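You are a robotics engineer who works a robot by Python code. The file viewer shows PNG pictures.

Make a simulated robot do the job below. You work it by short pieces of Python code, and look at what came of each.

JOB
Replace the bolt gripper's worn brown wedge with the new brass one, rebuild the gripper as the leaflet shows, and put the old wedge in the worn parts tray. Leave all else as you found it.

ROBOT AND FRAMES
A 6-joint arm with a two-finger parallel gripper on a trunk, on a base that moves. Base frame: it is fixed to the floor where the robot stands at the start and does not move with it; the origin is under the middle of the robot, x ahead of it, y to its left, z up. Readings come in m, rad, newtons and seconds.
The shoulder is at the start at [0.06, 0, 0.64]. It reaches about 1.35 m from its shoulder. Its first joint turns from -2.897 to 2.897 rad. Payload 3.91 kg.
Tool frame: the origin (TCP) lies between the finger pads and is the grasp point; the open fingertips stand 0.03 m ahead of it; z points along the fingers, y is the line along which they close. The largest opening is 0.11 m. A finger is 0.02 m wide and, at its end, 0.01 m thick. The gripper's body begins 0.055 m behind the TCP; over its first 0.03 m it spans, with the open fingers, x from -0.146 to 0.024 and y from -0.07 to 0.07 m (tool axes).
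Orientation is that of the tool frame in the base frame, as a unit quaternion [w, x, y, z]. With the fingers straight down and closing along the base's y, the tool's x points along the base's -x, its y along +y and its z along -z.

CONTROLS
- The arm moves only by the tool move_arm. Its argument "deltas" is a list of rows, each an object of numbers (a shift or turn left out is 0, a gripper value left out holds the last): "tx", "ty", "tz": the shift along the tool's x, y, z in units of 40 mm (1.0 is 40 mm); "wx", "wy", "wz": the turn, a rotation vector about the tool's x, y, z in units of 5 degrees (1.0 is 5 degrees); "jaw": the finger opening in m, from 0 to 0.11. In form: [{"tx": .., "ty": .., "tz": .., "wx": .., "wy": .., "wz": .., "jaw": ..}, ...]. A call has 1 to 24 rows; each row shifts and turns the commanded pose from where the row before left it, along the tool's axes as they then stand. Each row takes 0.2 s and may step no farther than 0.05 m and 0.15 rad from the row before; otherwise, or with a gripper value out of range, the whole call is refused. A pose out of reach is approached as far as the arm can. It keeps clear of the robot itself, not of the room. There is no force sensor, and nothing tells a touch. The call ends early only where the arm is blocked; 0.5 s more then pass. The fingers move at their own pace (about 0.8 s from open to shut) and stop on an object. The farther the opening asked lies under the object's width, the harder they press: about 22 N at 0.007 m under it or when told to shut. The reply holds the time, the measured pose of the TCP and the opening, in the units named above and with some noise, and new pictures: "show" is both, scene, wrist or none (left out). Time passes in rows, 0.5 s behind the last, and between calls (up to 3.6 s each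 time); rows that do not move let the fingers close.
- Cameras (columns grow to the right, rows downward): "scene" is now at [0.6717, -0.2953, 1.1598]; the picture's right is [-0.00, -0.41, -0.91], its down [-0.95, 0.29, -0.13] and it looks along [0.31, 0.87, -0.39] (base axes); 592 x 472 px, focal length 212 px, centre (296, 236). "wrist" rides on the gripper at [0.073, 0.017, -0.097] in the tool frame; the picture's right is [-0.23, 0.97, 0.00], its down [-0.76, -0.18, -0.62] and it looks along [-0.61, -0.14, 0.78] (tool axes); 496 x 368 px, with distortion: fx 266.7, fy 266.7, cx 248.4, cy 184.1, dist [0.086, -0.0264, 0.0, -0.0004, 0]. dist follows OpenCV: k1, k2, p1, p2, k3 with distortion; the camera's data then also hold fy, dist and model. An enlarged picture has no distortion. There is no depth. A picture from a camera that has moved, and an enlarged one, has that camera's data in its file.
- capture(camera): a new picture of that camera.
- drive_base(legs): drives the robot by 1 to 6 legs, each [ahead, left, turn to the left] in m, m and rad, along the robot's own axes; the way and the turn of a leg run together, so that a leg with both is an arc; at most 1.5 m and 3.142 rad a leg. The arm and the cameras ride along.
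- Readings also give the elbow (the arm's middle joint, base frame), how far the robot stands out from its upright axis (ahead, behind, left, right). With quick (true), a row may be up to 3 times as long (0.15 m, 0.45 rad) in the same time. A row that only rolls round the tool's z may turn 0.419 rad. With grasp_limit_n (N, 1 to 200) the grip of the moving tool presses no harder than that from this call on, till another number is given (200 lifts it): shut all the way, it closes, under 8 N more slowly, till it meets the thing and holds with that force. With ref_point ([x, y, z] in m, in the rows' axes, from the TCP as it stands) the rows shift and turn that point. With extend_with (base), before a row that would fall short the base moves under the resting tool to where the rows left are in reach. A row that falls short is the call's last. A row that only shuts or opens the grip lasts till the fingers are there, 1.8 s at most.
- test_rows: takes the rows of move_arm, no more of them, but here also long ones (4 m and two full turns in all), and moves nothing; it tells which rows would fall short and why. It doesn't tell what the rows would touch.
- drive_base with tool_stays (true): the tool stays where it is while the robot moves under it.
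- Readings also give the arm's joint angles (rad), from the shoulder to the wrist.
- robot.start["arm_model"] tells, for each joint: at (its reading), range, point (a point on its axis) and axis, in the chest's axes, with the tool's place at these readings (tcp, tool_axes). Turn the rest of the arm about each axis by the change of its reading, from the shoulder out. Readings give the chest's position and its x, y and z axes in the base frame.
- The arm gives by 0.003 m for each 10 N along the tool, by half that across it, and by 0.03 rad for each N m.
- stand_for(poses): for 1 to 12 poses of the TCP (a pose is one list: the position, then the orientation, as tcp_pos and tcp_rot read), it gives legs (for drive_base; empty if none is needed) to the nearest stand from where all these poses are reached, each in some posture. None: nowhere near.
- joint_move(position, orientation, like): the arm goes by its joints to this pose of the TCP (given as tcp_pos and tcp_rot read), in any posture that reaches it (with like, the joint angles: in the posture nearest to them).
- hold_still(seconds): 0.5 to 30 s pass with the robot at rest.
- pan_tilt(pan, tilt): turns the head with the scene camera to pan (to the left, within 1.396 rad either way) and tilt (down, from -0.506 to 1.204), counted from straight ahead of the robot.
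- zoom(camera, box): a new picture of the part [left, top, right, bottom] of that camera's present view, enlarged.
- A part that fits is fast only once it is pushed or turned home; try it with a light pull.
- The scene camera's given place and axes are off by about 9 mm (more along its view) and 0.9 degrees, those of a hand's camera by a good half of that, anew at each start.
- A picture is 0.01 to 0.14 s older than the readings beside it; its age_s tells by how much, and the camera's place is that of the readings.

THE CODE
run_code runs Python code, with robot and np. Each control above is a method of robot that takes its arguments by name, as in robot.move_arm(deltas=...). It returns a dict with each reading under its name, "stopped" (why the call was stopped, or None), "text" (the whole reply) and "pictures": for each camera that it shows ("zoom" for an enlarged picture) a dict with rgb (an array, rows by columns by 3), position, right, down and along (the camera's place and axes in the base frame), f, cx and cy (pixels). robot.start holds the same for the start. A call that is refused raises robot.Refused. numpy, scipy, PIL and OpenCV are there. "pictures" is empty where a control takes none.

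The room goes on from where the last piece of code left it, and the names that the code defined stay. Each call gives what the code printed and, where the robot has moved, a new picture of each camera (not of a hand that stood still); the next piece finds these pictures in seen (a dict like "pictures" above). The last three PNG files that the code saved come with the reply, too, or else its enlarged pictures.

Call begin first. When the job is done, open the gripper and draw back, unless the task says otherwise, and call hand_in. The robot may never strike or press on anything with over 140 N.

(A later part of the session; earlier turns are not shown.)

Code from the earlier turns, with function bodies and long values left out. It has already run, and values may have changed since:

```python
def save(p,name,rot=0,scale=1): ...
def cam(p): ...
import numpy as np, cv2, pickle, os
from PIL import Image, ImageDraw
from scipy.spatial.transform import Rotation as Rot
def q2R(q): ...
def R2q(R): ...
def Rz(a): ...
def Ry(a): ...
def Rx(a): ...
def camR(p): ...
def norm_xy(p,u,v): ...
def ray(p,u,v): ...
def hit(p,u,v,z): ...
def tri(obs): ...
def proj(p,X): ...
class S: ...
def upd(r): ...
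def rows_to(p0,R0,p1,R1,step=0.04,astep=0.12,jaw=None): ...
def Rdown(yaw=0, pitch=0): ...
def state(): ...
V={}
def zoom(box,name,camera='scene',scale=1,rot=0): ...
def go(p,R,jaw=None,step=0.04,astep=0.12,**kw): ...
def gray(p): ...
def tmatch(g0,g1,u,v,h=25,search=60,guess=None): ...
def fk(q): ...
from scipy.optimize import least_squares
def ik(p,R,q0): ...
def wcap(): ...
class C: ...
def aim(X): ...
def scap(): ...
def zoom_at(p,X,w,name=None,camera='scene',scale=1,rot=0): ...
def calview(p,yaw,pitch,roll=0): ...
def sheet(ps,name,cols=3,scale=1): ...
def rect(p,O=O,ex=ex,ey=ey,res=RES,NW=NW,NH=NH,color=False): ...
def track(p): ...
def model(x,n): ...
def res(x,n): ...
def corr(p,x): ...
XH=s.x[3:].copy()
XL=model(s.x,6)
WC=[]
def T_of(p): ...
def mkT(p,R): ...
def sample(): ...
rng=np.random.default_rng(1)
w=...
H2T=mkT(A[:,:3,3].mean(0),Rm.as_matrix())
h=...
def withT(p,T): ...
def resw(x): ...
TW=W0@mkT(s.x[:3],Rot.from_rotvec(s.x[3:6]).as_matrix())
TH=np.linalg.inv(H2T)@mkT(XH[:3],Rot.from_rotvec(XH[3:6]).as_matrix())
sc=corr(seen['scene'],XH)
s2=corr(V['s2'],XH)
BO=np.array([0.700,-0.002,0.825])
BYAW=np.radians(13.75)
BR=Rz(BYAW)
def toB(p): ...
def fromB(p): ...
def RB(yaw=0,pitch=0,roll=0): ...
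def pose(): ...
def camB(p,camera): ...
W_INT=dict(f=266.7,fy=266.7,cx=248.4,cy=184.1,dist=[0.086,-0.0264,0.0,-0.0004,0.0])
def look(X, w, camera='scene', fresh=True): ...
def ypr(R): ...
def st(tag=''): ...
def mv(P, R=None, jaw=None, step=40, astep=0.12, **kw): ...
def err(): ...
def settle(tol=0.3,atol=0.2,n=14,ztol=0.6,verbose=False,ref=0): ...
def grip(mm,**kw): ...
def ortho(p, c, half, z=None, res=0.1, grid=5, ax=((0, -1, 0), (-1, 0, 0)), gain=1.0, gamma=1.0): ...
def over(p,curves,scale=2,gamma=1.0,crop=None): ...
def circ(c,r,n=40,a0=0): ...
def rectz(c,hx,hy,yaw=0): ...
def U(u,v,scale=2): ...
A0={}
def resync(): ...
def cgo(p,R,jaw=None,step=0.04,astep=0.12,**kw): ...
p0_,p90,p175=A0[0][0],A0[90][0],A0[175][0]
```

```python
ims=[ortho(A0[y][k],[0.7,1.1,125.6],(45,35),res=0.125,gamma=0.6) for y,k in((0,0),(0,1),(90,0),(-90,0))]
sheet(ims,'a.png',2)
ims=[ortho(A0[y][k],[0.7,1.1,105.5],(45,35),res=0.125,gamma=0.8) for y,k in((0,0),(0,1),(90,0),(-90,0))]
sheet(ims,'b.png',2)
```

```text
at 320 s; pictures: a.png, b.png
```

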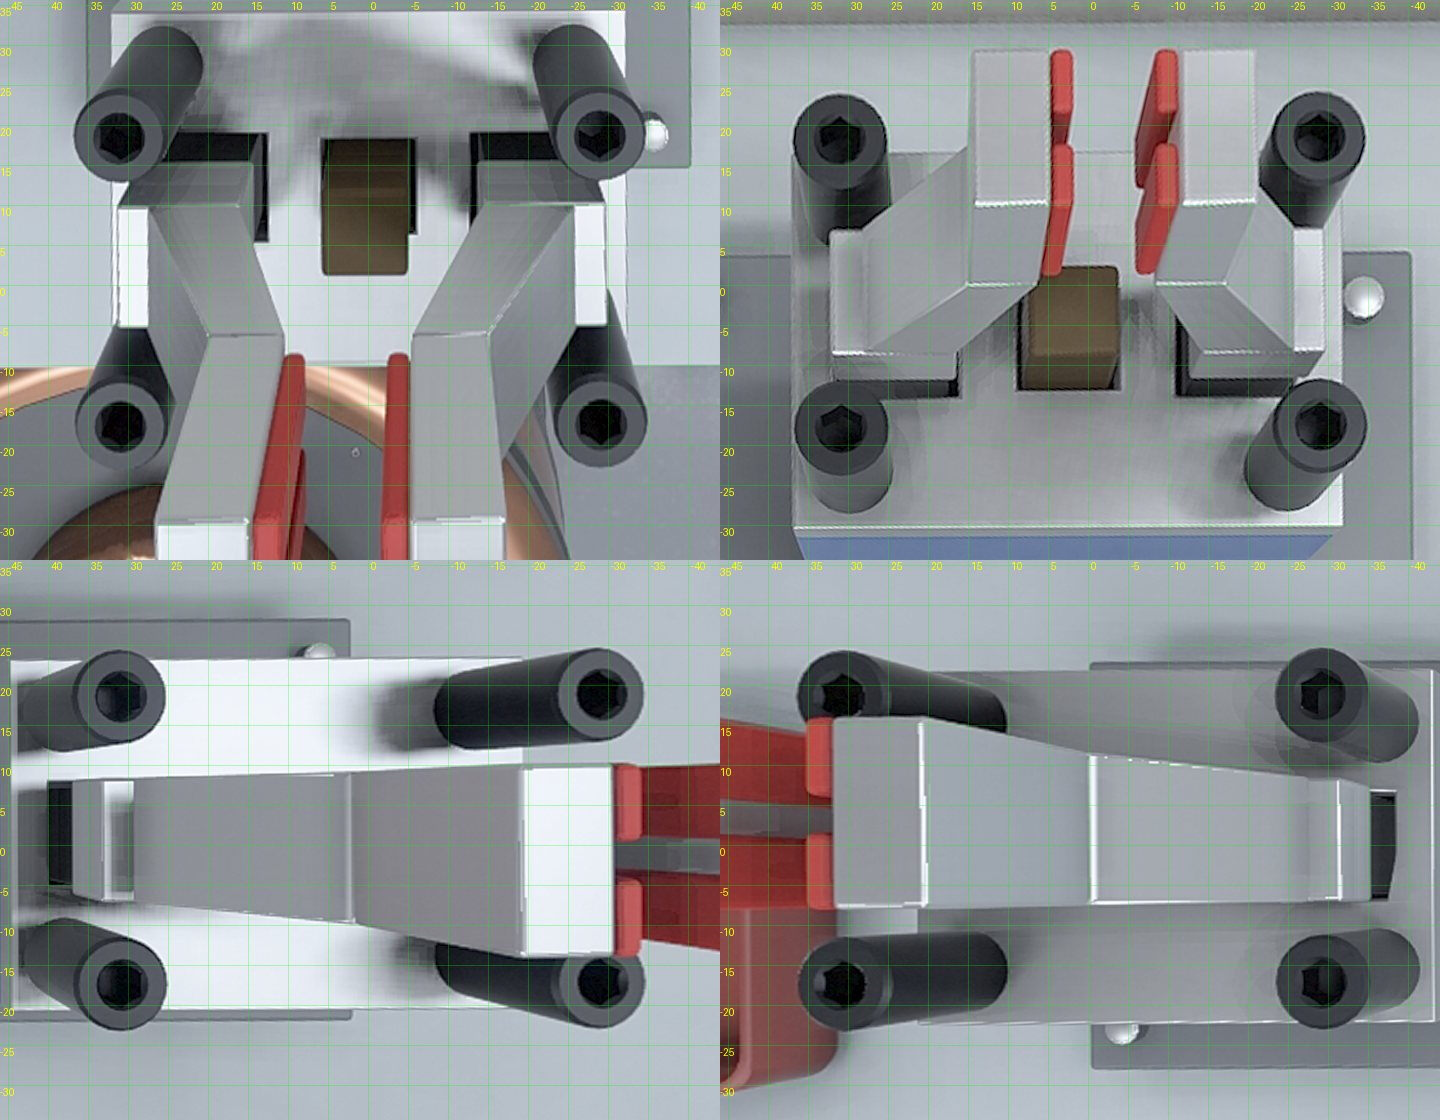

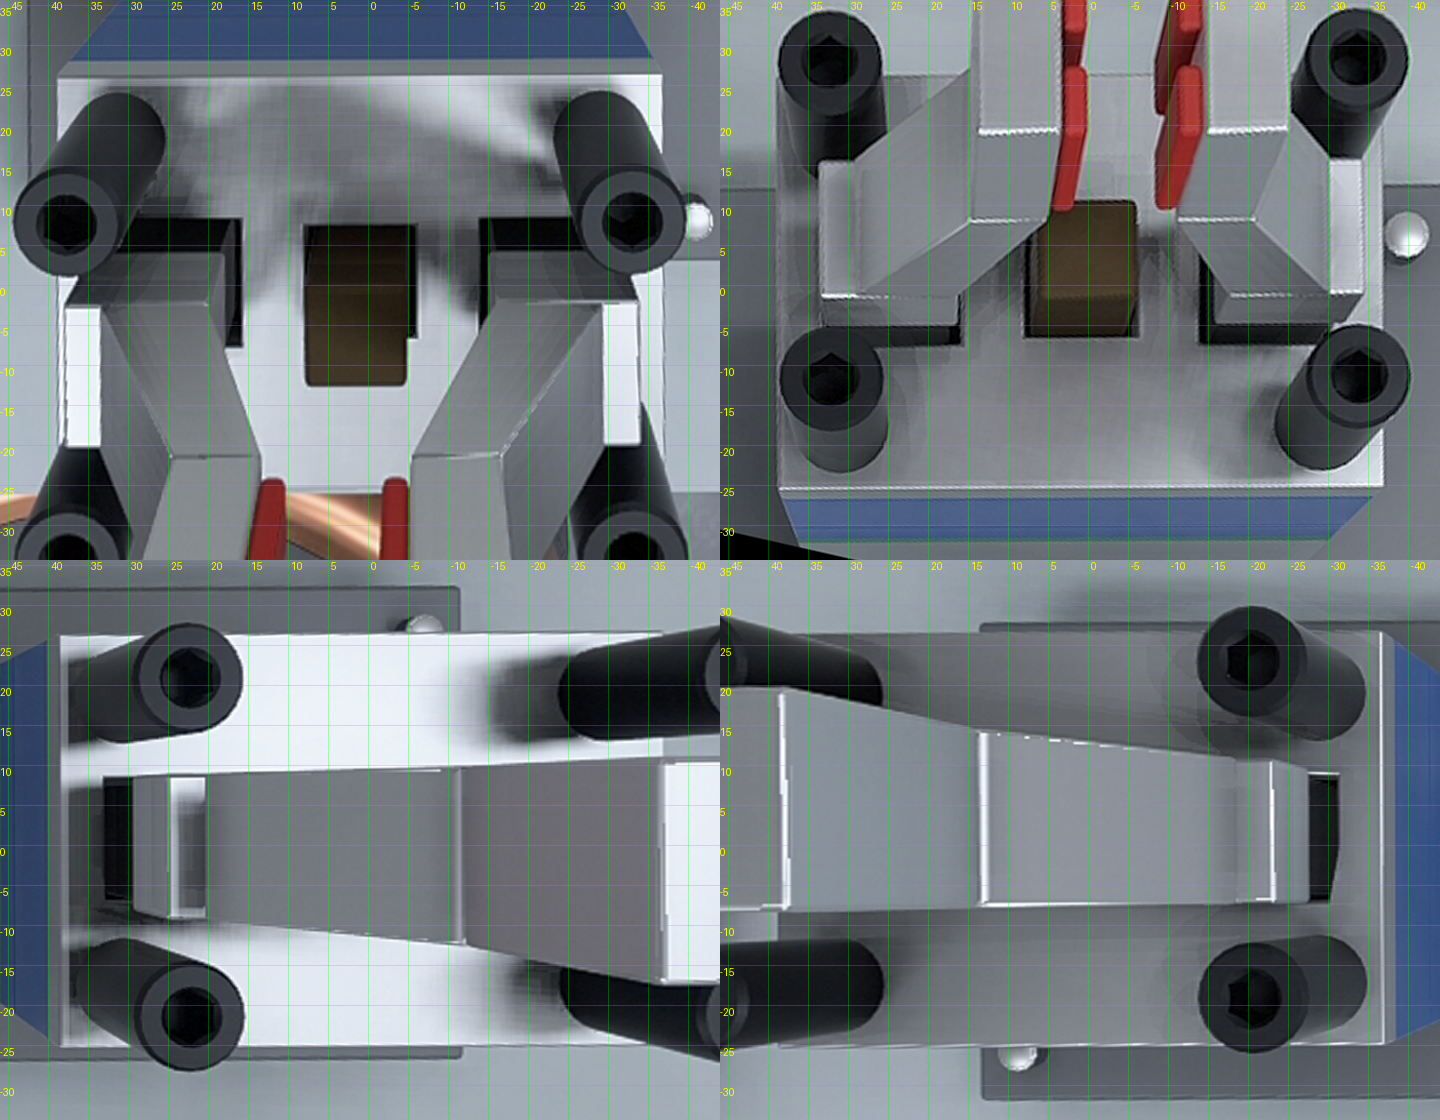

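```python
open('lib4.py','w').write('''
from scipy.ndimage import map_coordinates, gaussian_filter
def resample(c,ds):
    c=np.array(c,float); seg=np.linalg.norm(np.diff(c,axis=0),axis=1); s=np.r_[0,np.cumsum(seg)]
    t=(np.arange(ds)+0.5)/ds*s[-1]; f=lambda t:np.stack([np.interp(t,s,c[:,k]) for k in range(3)],1)
    return f(t),f(t+1e-3)
def edgefit(fn,x0,views,searches=(8,4,2),gamma=0.6,prior=None,ds=0.6,thr=2.0,verbose=True):
    x=np.array(x0,float); x0=x.copy()
    ims=[gaussian_filter(255*(p['rgb']/255.)**gamma,(0.7,0.7,0)) for p in views]
    ns=[[max(3,int(np.linalg.norm(np.diff(np.array(c),axis=0),axis=1).sum()/ds)) for c in fn(x,p)] for p in views]
    def pts(x,k):
        cs=fn(x,views[k]); 
        if not cs: return np.zeros((0,2)),np.zeros((0,2))
        ab=[resample(c,n) for c,n in zip(cs,ns[k])]
        return proj(views[k],np.concatenate([a for a,b in ab])),proj(views[k],np.concatenate([b for a,b in ab]))
    for sr in searches:
        obs=[]
        for k,im in enumerate(ims):
            a,b=pts(x,k)
            if len(a)==0: obs.append(None); continue
            t=b-a; t/=np.linalg.norm(t,axis=1)[:,None]+1e-12; n=np.c_[-t[:,1],t[:,0]]
            s=np.arange(-sr-1,sr+1.01,0.25); q=a[:,None]+s[None,:,None]*n[:,None]
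            prof=sum(np.stack([map_coordinates(im[...,c],[q[...,1]+o*t[:,1:],q[...,0]+o*t[:,:1]],order=1,mode='nearest') for c in range(3)],-1) for o in(-1,0,1))/3
            g=np.linalg.norm(prof[:,4:]-prof[:,:-4],axis=2); ss=s[2:-2]
            j=(g*np.exp(-0.5*(ss/(1.5*sr))**2)).argmax(1); gm=g[np.arange(len(a)),j]
            ok=(gm>thr)&(j>0)&(j<len(ss)-1)&(a[:,0]>2)&(a[:,1]>2)&(a[:,0]<im.shape[1]-3)&(a[:,1]<im.shape[0]-3)
            obs.append((ok,a+ss[j][:,None]*n,n))
        def res(x):
            r=[]
            for k,o in enumerate(obs):
                if o is not None: r.append((((pts(x,k)[0]-o[1])*o[2]).sum(1))[o[0]])
            if prior is not None: r.append((x-x0)/np.array(prior,float))
            return np.concatenate(r)
        s=least_squares(res,x,loss='cauchy',f_scale=max(0.5,sr/4)); x=s.x
    if verbose: print('fit',np.round(x,2),'n',len(s.fun),'med',round(float(np.median(abs(s.fun))),2),'inl',round(float((abs(s.fun)<1).mean()),2))
    return x
def inTool(p):
    q=dict(p); q['position']=(p['position']-p['P'])@p['RB']; q['right'],q['down'],q['along']=(p['RB'].T@camR(p)).T; return q
def cyl(p,c,r,h,axis=(0,0,-1),top=True,bottom=True,sides=True):
    # visible lines of a cylinder whose top centre is c and which runs h along axis
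    c=np.array(c,float);a=np.array(axis,float);a/=np.linalg.norm(a);v=p['position']-c;v=v-a*(v@a);d=np.linalg.norm(v);v/=d;w=np.cross(a,v)
    th=np.arccos(min(1,r/d)); ring=lambda t,z:c+a*z+r*(np.cos(t)[:,None]*v+np.sin(t)[:,None]*w); out=[]
    if top: out.append(ring(np.linspace(th,2*np.pi-th,20),0))
    if bottom: out.append(ring(np.linspace(-th,th,20),h))
    if sides:
        for s in(th,-th): out.append(np.r_[ring(np.array([s]),0.5),ring(np.array([s]),h-0.5)])
    return out
''')
exec(open('lib4.py').read())
SG=[(1,1),(1,-1),(-1,-1),(-1,1)]
def fn(x,p):
    R=Rz(np.radians(x[2]));c=np.array([x[0],x[1],0]);o=[]
    for sx,sy in SG: o+=cyl(p,c+R@[sx*x[4],sy*x[5],x[3]],x[6],x[3]-x[7])
    o.append(rectz(c+[0,0,x[7]],x[8],x[9],x[2]))
    return o
vs=[v for y in A0 for v in A0[y]]
x=edgefit(fn,[0.72,1.0,0.25,125.4,18,30,5.7,105.5,26,38],vs,(3,2,2))
sheet([over(p,fn(x,p),1,0.7) for p in vs[:4]],'a.png',2)
def rebase(d,dyaw,views):
    global BO,BYAW,BR
    R=Rz(np.radians(dyaw)); d=np.array(d,float)
    BO=fromB(d); BYAW+=np.radians(dyaw); BR=Rz(BYAW)
    for p in views:
        p['position']=(p['position']-d)@R; p['P']=(p['P']-d)@R; p['RB']=R.T@p['RB']
        for k in('right','down','along'): p[k]=p[k]@R
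rebase([x[0],x[1],0],x[2],vs); print(BO,np.degrees(BYAW))
resync()
mv([-20,-120,200],0); grip(15); upd(robot.hold_still(seconds=0.5)); st()
tip=S.P+S.RB@[0,0,22]
F0=(look(tip,70),look(tip,70,'wrist'))
sheet(F0,'b.png',2,1.5)
```

```text
fit [  0.77   1.09   0.26 125.23  17.99  29.99   5.88 106.03  25.65  37.61] n 5528 med 0.52 inl 0.69
[ 7.00488947e-01 -7.63196659e-04  8.25000000e-01] 14.008615160136921
 t 323.3 P [ -21.85 -121.55  198.47] ypr [-0.36  0.25  0.26] gap 14.9 q7 -0.428
at 323 s; pictures: scene, wrist, a.png, b.png
```

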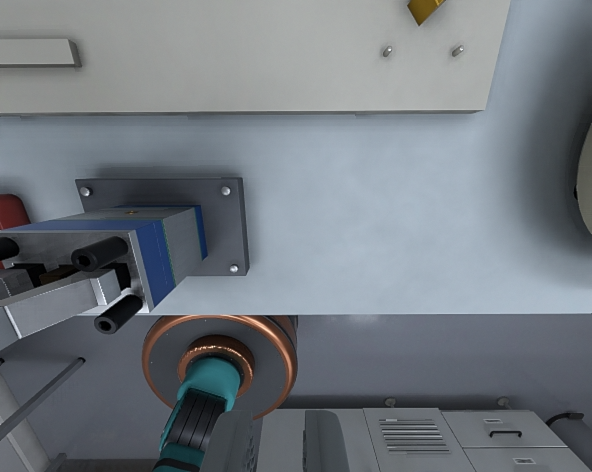

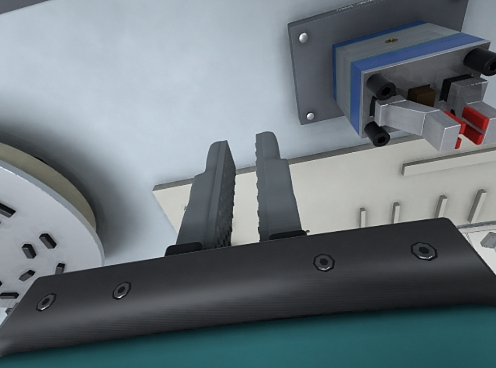

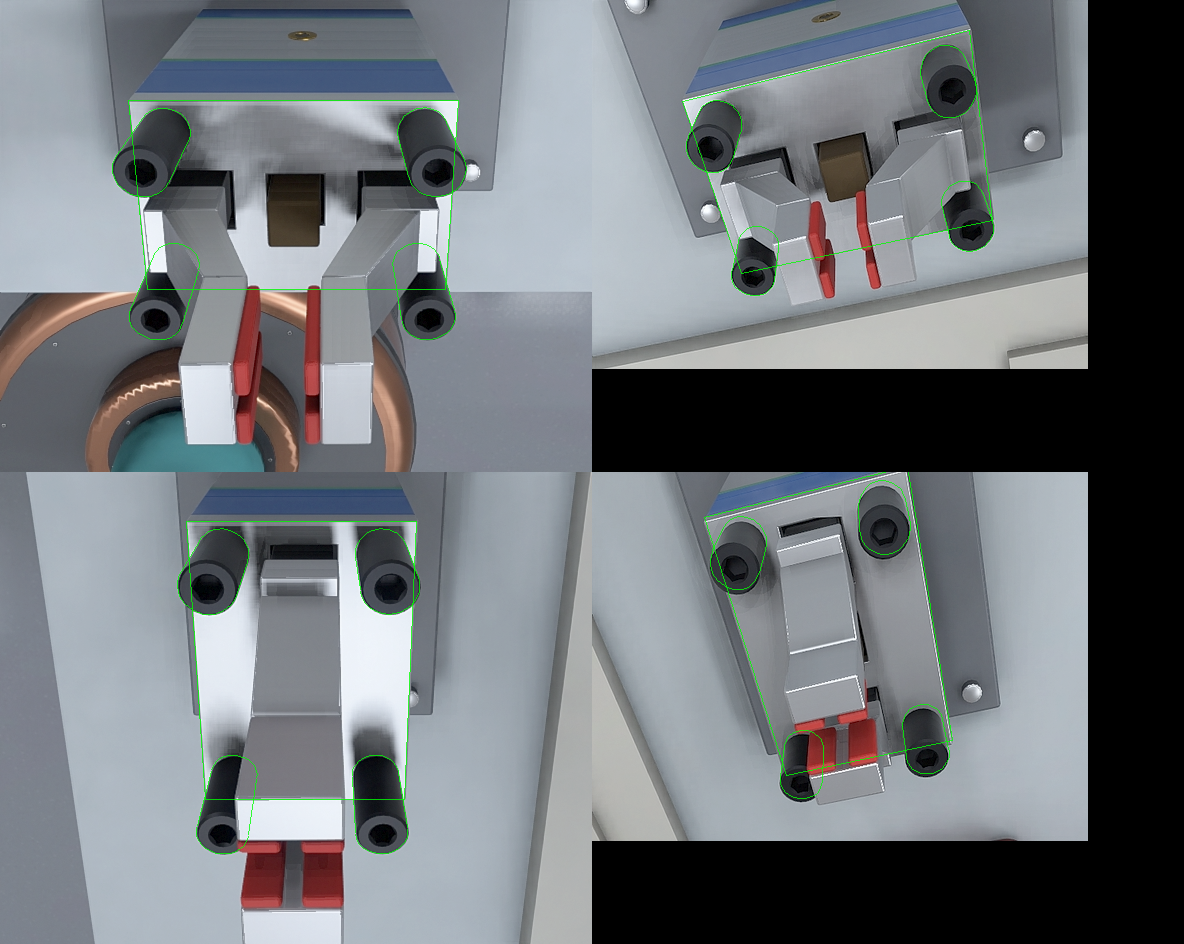

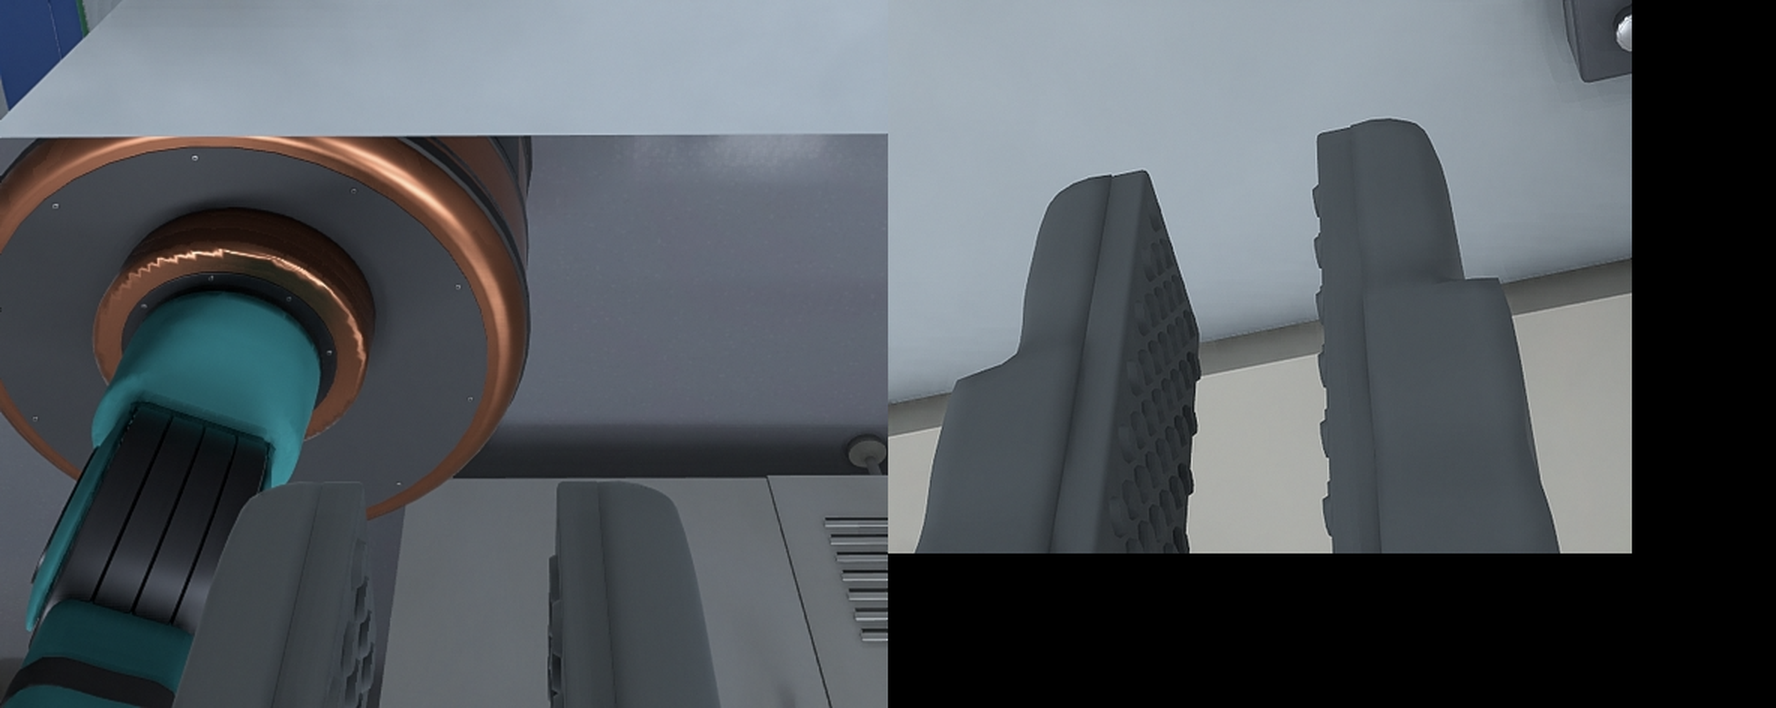

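```python
hv=[A0[y][0] for y in A0]; wv=[A0[y][1] for y in A0]
xa=edgefit(fn,[0,0,0,125.4,18,30,5.9,105.8,25.7,37.7],hv,(3,2,2))
# per wrist view: offset of the model that fits it best
for p in wv:
    edgefit(lambda x,p:[c+[x[0],x[1],0] for c in fn(xa,p)],[0,0],[p],(5,3,2))
    print(np.round(ypr(p['RB']),1))
for p in hv:
    edgefit(lambda x,p:[c+[x[0],x[1],0] for c in fn(xa,p)],[0,0],[p],(5,3,2))
print(cam(wv[0]))
h,w=inTool(F0[0]),inTool(F0[1])
for p,uvs in((h,[(363,483),(557,483)]),(w,[(1143-888,170),(1318-888,134)])):
    for z in(28,30,32): print(z,[np.round(hit(p,*U(u,v,1.5),z),2) for u,v in uvs])
```

```text
fit [ 1.0000e-02 -2.0000e-02 -0.0000e+00  1.2526e+02  1.7990e+01  2.9980e+01
  5.8700e+00  1.0603e+02  2.5680e+01  3.7620e+01] n 3095 med 0.26 inl 0.84
fit [-0.38  0.07] n 787 med 0.5 inl 0.81
[ 0. -0.  0.]
fit [0.52 0.86] n 800 med 0.48 inl 0.88
[90.  -0.2  0.1]
fit [-0.12 -0.9 ] n 611 med 0.74 inl 0.62
[158.3  -0.    0.6]
fit [-1.17  0.77] n 806 med 0.24 inl 0.87
[-90.2   0.    0.1]
fit [-0.07  0.04] n 726 med 0.26 inl 0.85
fit [ 0.01 -0.03] n 802 med 0.24 inl 0.95
fit [-0.11  0.06] n 725 med 0.61 inl 0.85
fit [ 0.05 -0.06] n 820 med 0.37 inl 0.8
Traceback (most recent call last):
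  File "code25", line 10, in <module>
    print(cam(wv[0]))
          ~~~^^^^^^^
  File "code2", line 1, in cam
    def cam(p): return {k:(np.round(v,4).tolist() if k!='rgb' else v.shape) for k,v in p.items() if k not in('model',)}
                           ~~~~~~~~^^^^^
numpy._core._exceptions._UFuncNoLoopError: ufunc 'multiply' did not contain a loop with signature matching types (dtype('<U5'), dtype('float64')) -> None
at 323 s; pictures: none, as the robot has not moved
```

```python
def cam(p): return {k:(np.round(v,4).tolist() if k!='rgb' else v.shape) for k,v in p.items() if k not in('model','cam')}
mv([0,0,225],0,jaw=60); upd(robot.hold_still(seconds=0.5))
for i in range(5):
    mv([0,0,225]+rng.uniform(-2,2,3),0); upd(robot.hold_still(seconds=0.5)); pose()
    print('tcp reading - head',np.round(toB(S.p)-S.P,2))
    for wd in (110,160):
        p=look([0,0,120],wd,'wrist'); print(p['f'],p['cx'],p['cy'],p['rgb'].shape,end=' ')
        edgefit(lambda x,p:[c+[x[0],x[1],0] for c in fn(xa,p)],[0,0],[p],(5,3,2))
    w=camB(wcap(),'wrist');print('full',end=' ');edgefit(lambda x,p:[c+[x[0],x[1],0] for c in fn(xa,p)],[0,0],[w],(3,2,2))
h,w=inTool(F0[0]),inTool(F0[1])
for p,uvs in((h,[(363,483),(557,483)]),(w,[(1143-888,170),(1318-888,134)])):
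    for z in(28,30,32): print(z,[np.round(hit(p,*U(u,v,1.5),z),2) for u,v in uvs])
save(p0_,'a.png')
```

```text
tcp reading - head [-0.82 -0.13 -0.13]
958.8 254.1 489.7 (369, 496, 3) fit [-0.32  0.08] n 774 med 0.47 inl 0.84
659.3 251.8 392.5 (369, 496, 3) fit [-0.32  0.11] n 808 med 0.26 inl 0.83
full fit [-0.41  0.17] n 829 med 0.26 inl 0.82
tcp reading - head [-0.74 -0.26 -0.33]
958.2 247.0 489.5 (369, 496, 3) fit [-0.34  0.06] n 781 med 0.49 inl 0.8
665.8 247.0 394.6 (369, 496, 3) fit [-0.32  0.07] n 807 med 0.27 inl 0.84
full fit [-0.47  0.16] n 819 med 0.26 inl 0.83
tcp reading - head [-0.55  0.94  0.17]
958.2 247.0 472.0 (369, 496, 3) fit [-0.27  0.03] n 794 med 0.5 inl 0.8
665.8 247.0 382.6 (369, 496, 3) fit [-0.22  0.03] n 815 med 0.3 inl 0.82
full fit [-0.33  0.11] n 822 med 0.26 inl 0.84
tcp reading - head [0.08 0.16 0.87]
965.3 248.8 491.7 (369, 496, 3) fit [-0.35  0.02] n 777 med 0.49 inl 0.8
665.8 249.5 394.6 (369, 496, 3) fit [-0.35  0.03] n 815 med 0.26 inl 0.83
full fit [-0.49  0.13] n 816 med 0.26 inl 0.83
tcp reading - head [-1.06  0.14 -0.93]
958.2 253.9 480.8 (369, 496, 3) fit [-0.38  0.08] n 792 med 0.47 inl 0.82
665.8 251.8 388.5 (369, 496, 3) fit [-0.34  0.06] n 816 med 0.25 inl 0.86
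full fit [-0.45  0.14] n 831 med 0.26 inl 0.83
28 [array([-11.43,   7.03,  28.  ]), array([-11.34,  -8.86,  28.  ])]
30 [array([-8.37,  7.61, 30.  ]), array([-8.28, -8.99, 30.  ])]
32 [array([-5.31,  8.19, 32.  ]), array([-5.22, -9.13, 32.  ])]
28 [array([10.24, -9.06, 28.  ]), array([10.24,  7.6 , 28.  ])]
30 [array([ 9.19, -9.5 , 30.  ]), array([ 9.19,  7.41, 30.  ])]
32 [array([ 8.15, -9.94, 32.  ]), array([ 8.15,  7.23, 32.  ])]
at 331 s; pictures: scene, wrist, a.png
```

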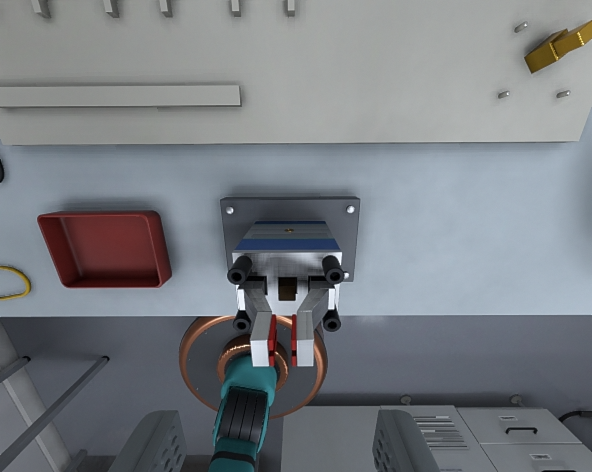

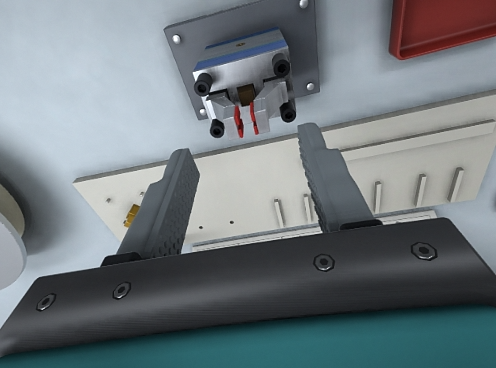

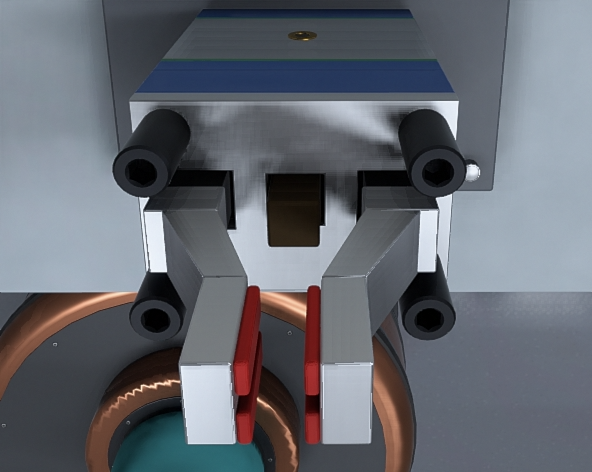

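```python
grip(15)
RT=[]
for yaw in (45,90,135,90,0,-60,-120,-170,-90,0):
    mv([0,0,225],yaw,astep=0.14); upd(robot.hold_still(seconds=0.7)); pose()
    p=look([0,0,120],130,'wrist'); ph=look([0,0,120],130)
    x=edgefit(lambda x,p:[c+[x[0],x[1],0] for c in fn(xa,p)],[0,0],[p],(6,3,2),verbose=False)
    xh=edgefit(lambda x,p:[c+[x[0],x[1],0] for c in fn(xa,p)],[0,0],[ph],(6,3,2),verbose=False)
    f=camB(robot.zoom(camera='scene',box=[220,390,340,472])['pictures']['zoom'],'scene')
    RT.append((p,ph,f,S.last['head pan, tilt']))
    m,sc=tmatch(gray(RT[0][2]),gray(f),*[430,150],h=30,search=20)
    print(yaw,S.last['head pan, tilt'],'wrist off (tool)',np.round(np.r_[x,0]@S.RB,2),'head',np.round(xh,2),'tcp-head',np.round((toB(S.p)-S.P)@S.RB,1),np.round(m,1),round(sc,2))
sheet([r[2] for r in RT[:6]],'a.png',3,0.7)
```

```text
45 [0.0, 0.298] wrist off (tool) [-0.41  0.04 -0.  ] head [0.05 0.1 ] tcp-head [0.8 0.9 1. ] [430. 150.] 1.0
90 [0.0, 0.298] wrist off (tool) [-0.93 -0.52 -0.  ] head [-0.07  0.07] tcp-head [-0.4  0.8  1.2] [421.4 155.4] 0.97
135 [0.0, 0.298] wrist off (tool) [-0.89 -1.19  0.01] head [-0.14 -0.04] tcp-head [ 0.2 -0.3 -0.2] [410.  154.8] 0.98
90 [0.0, 0.298] wrist off (tool) [-0.88 -0.54 -0.  ] head [-0.05 -0.1 ] tcp-head [-0.9  0.1 -0.3] [421.5 155.5] 0.97
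0 [0.0, 0.298] wrist off (tool) [0.29 0.02 0.  ] head [ 0.01 -0.01] tcp-head [ 0.4 -0.   0.2] [450 170] 0.11
-60 [0.0, 0.298] wrist off (tool) [ 0.86 -0.67  0.01] head [ 0.11 -0.07] tcp-head [ 0.1 -0.4  0.2] [450.  135.6] 0.68
-120 [0.0, 0.298] wrist off (tool) [ 0.5  -1.54  0.01] head [-0.01 -0.12] tcp-head [-0.1  0.7  0.9] [410.  137.9] 0.9
-170 [0.0, 0.298] wrist off (tool) [-0.22 -1.71  0.01] head [-0.04 -0.09] tcp-head [-0.4 -0.4  0.9] [410.  146.6] 0.89
-90 [0.0, 0.298] wrist off (tool) [ 0.76 -1.16  0.01] head [ 0.05 -0.05] tcp-head [ 0.5 -0.3  0.9] [441.1 170. ] -0.23
0 [0.0, 0.298] wrist off (tool) [0.32 0.07 0.  ] head [0.03 0.04] tcp-head [0.5 0.5 1. ] [450 170] 0.16
at 360 s; pictures: scene, wrist, a.png
```

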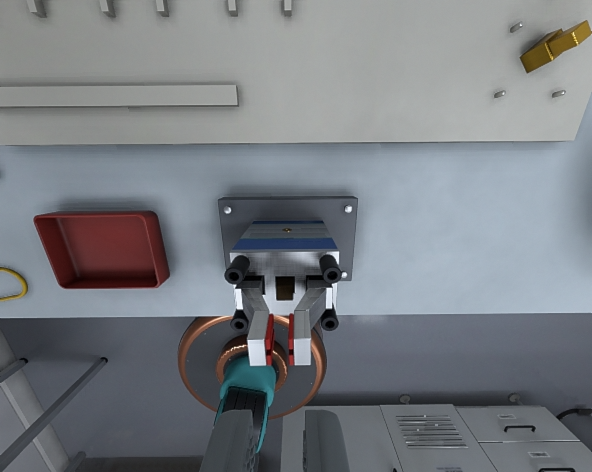

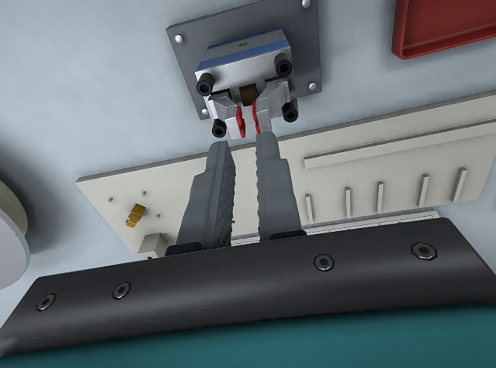

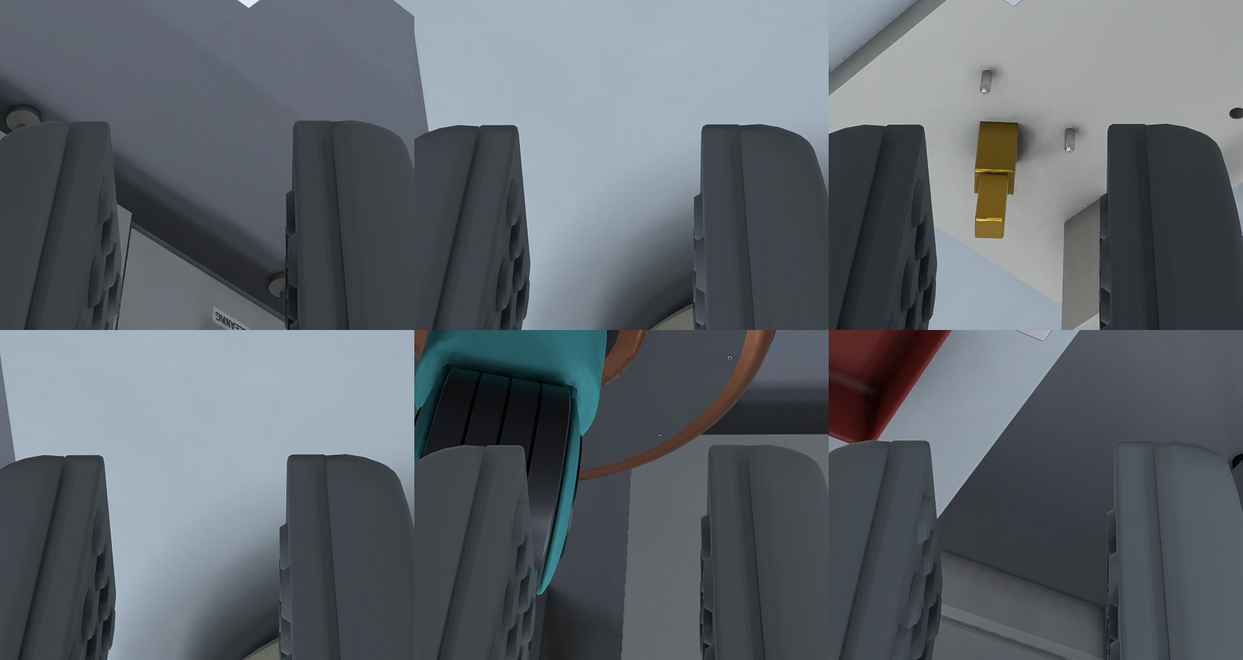

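```python
src=open('lib4.py').read().replace("thr=2.0,verbose=True)","thr=2.0,verbose=True,extra=None)").replace("            return np.concatenate(r)\n        s=least","            if extra is not None: r.append(extra(x))\n            return np.concatenate(r)\n        s=least")
open('lib4.py','w').write(src); exec(src)
TWmm=TW.copy();TWmm[:3,3]*=1000
def TWx(x): return TWmm@mkT(x[:3],Rot.from_rotvec(x[3:6]/1000).as_matrix())
def fnw(x,p):
    Ttrue=mkT(p['P']+x[6:9],p['RB'])@TWx(x); M=T_of(p)@np.linalg.inv(Ttrue)
    return [c@M[:3,:3].T+M[:3,3] for c in fn(xa,p)]
def extra(x):
    r=[]
    for c in WC:
        ids=list(c['tw']); Tw=T_of(c['s'])@H2T; T=mkT(toB(Tw[:3,3])+x[6:9],BR.T@Tw[:3,:3])@TWx(x); q=withT(c['zw'],T)
        r.append((proj(q,toB(XL[ids]))-np.array([c['tw'][i] for i in ids])).ravel())
    return 2*np.concatenate(r)
x=edgefit(fnw,np.r_[np.zeros(6),0.35,-0.86,0],[r[0] for r in RT[:9]],(6,3,2),extra=extra,ds=1.2,prior=[100]*8+[0.3])
print(np.sqrt(np.mean(extra(x)**2))/2)
for r in RT:
    p=r[0]; edgefit(lambda y,p:[c+[y[0],y[1],0] for c in fnw(x,p)],[0,0],[p],(3,2),ds=1.2)
xw=x.copy()
```

```text
fit [ 0.86 -0.1  -0.13  0.43 -0.27 -0.05  0.32 -0.84 -0.01] n 4896 med 0.25 inl 0.9
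0.11363601426245416
fit [-0.05  0.01] n 362 med 0.42 inl 0.89
fit [0.01 0.02] n 392 med 0.49 inl 0.89
fit [-0.02 -0.  ] n 395 med 0.46 inl 0.86
fit [ 0.02 -0.04] n 387 med 0.49 inl 0.83
fit [-0.03  0.  ] n 399 med 0.5 inl 0.78
fit [-0.    0.03] n 378 med 0.23 inl 0.84
fit [-0.02  0.  ] n 368 med 0.24 inl 0.89
fit [ 0.01 -0.  ] n 395 med 0.25 inl 0.88
fit [-0.   -0.02] n 380 med 0.24 inl 0.92
fit [-0.06  0.06] n 402 med 0.45 inl 0.83
at 360 s; pictures: none, as the robot has not moved
```

```python
DB=xw[6:9].copy(); TWmm=TWx(xw); TW=TWmm.copy(); TW[:3,3]/=1000
def pose():
    s=scap(); T=T_of(s)@H2T; S.Tw=T; S.raw=s
    S.P=toB(T[:3,3])+DB; S.RB=BR.T@T[:3,:3]; return S.P,S.RB
def camB(p,camera):
    M=TH if camera=='scene' else TW
    q=dict(p); q['position']=S.P+S.RB@M[:3,3]*1000-(DB if camera=='scene' else 0); q['right'],q['down'],q['along']=(S.RB@M[:3,:3]).T
    q['cx']=p['cx']-0.5;q['cy']=p['cy']-0.5; q['P']=S.P.copy(); q['RB']=S.RB.copy(); q['cam']=camera; q['gap']=S.gap
    return q
def resync():
    pose(); C.p=S.Tw[:3,3].copy(); C.R=S.Tw[:3,:3].copy(); C.off=-DB.copy(); C.roff=np.zeros(3); C.P=S.P.copy(); C.RB=S.RB.copy()
C.off=C.off-DB
def both(X,w): return (look(X,w),look(X,w,'wrist',fresh=False))
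def tipviews(w=50,z=24,x=0):
    pose(); return both(S.P+S.RB@[x,0,z],w)
F1=[inTool(p) for p in tipviews()]
def pads(g,zt=29.5,hw=9.5):
    o=[]
    for s in(1,-1):
        y=s*(g/2+0.7)
        o.append(np.array([[hw,y,10],[hw,y,zt],[-hw,y,zt],[-hw,y,10]]))
    return o
sheet([over(p,pads(S.gap*1000),2,0.7) for p in F1],'a.png',2,0.8)
grip(110)
M1={}
mv([130,-150,215],0); upd(robot.hold_still(seconds=0.5)); st()
s=camB(S.raw,'scene')
Image.fromarray(ortho(s,[200,-20,10],(330,110),res=0.5,grid=50)).save('b.png')
```

```text
t 363.4 P [ 127.57 -150.64  213.59] ypr [-0.19  0.13  0.24] gap 109.8 q7 -0.386
at 363 s; pictures: scene, wrist, a.png, b.png
```

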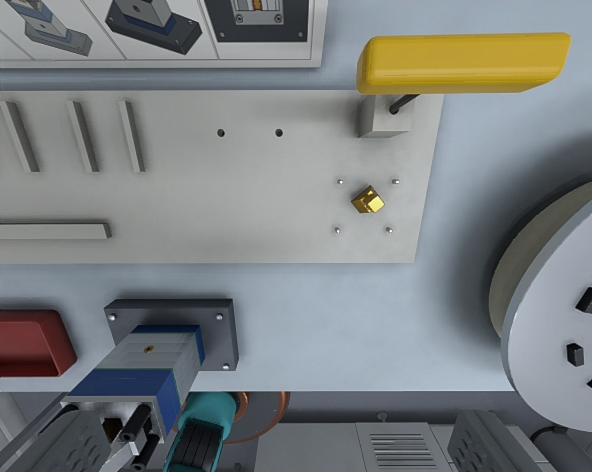

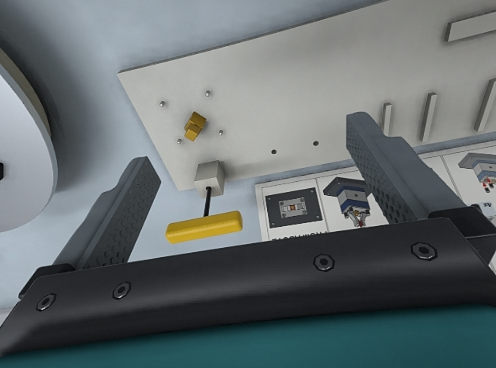

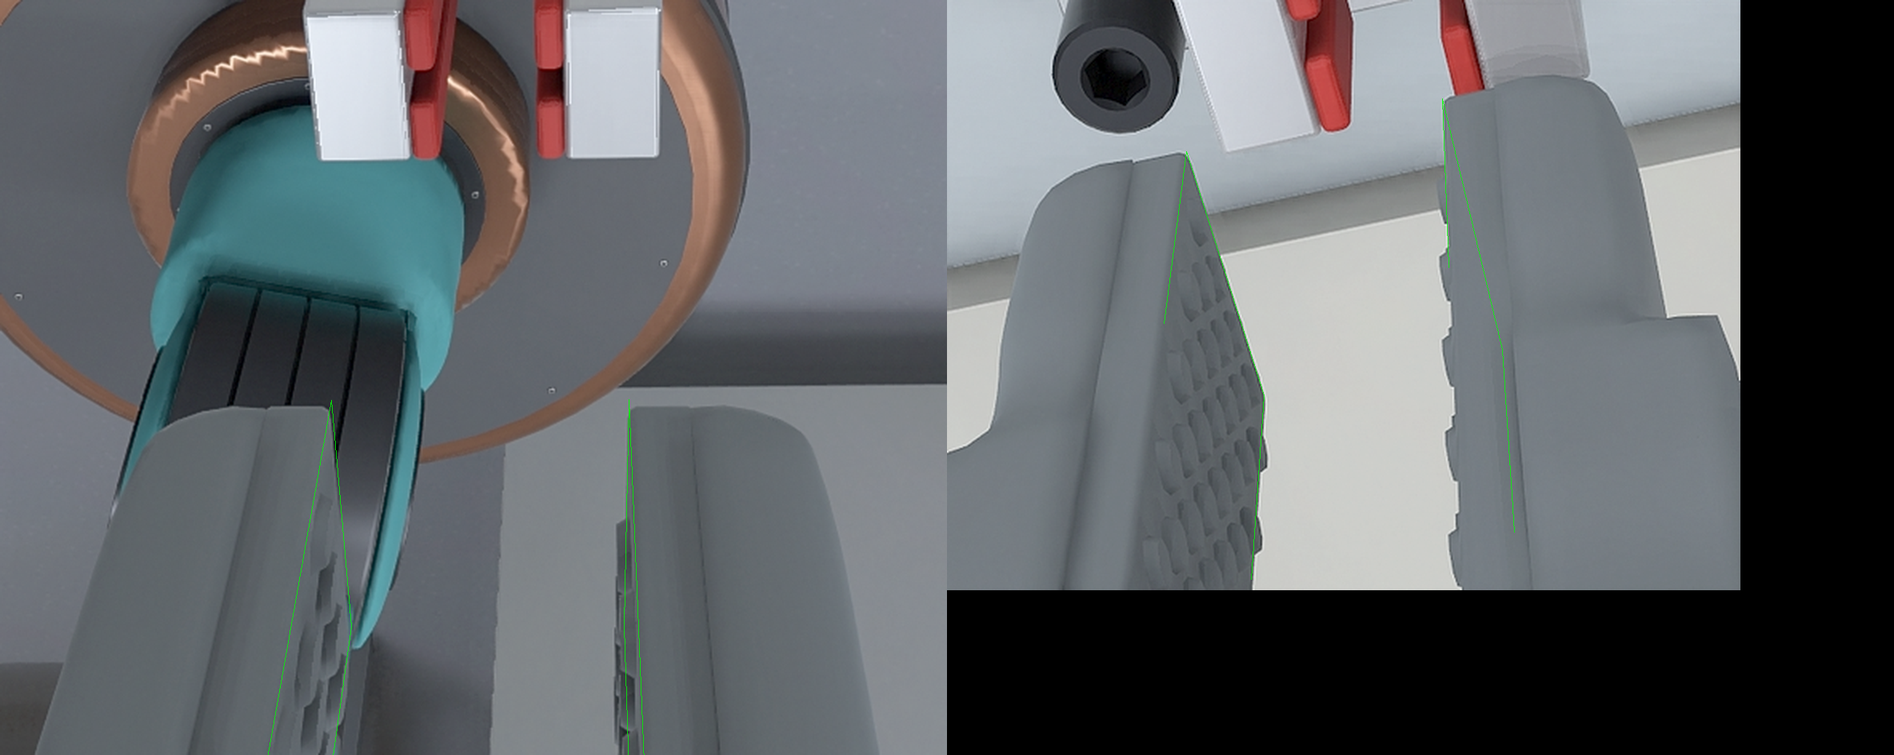

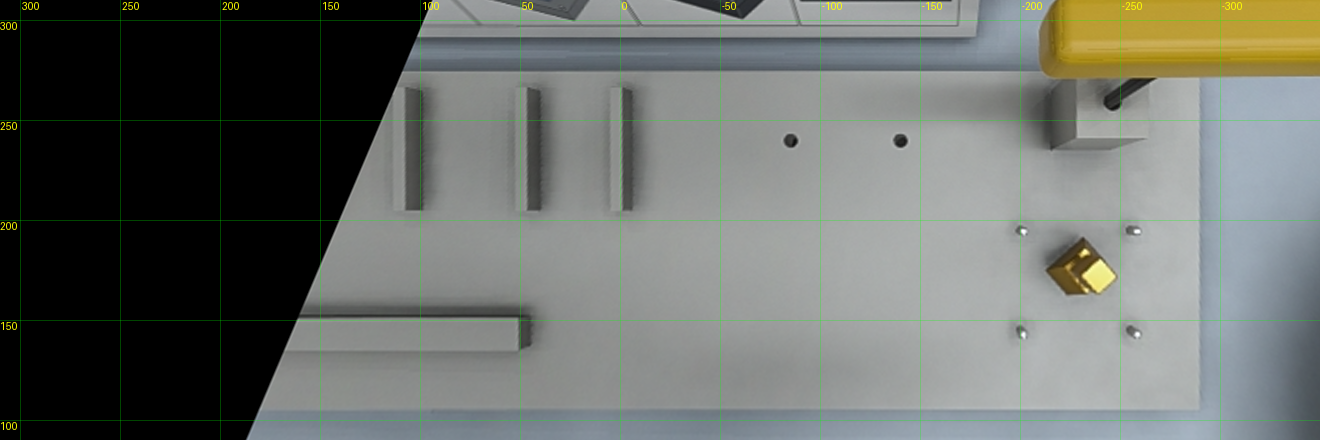

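```python
M1['key_a']=both([250,-230,90],190); M1['pins_a']=both([172,-228,15],100); M1['holes_a']=both([240,-112,10],90)
mv([130,-200,215],0); mv([170,-190,215],90); upd(robot.hold_still(seconds=0.5)); st(); print(S.last['stands out'])
M1['key_b']=both([250,-230,90],190); M1['pins_b']=both([172,-228,15],100); M1['holes_b']=(look([240,-112,10],90),)
sheet(M1['key_a']+M1['key_b'],'a.png',2); sheet(M1['pins_a']+M1['pins_b'],'b.png',2); sheet(M1['holes_a']+M1['holes_b'],'c.png',2)
```

```text
t 368.5 P [ 169.51 -190.9   213.43] ypr [89.82 -0.28  0.29] gap 109.8 q7 -1.981
[0.981, 0.304, 0.305, 0.305]
at 368 s; pictures: scene, wrist, a.png, b.png, c.png
```

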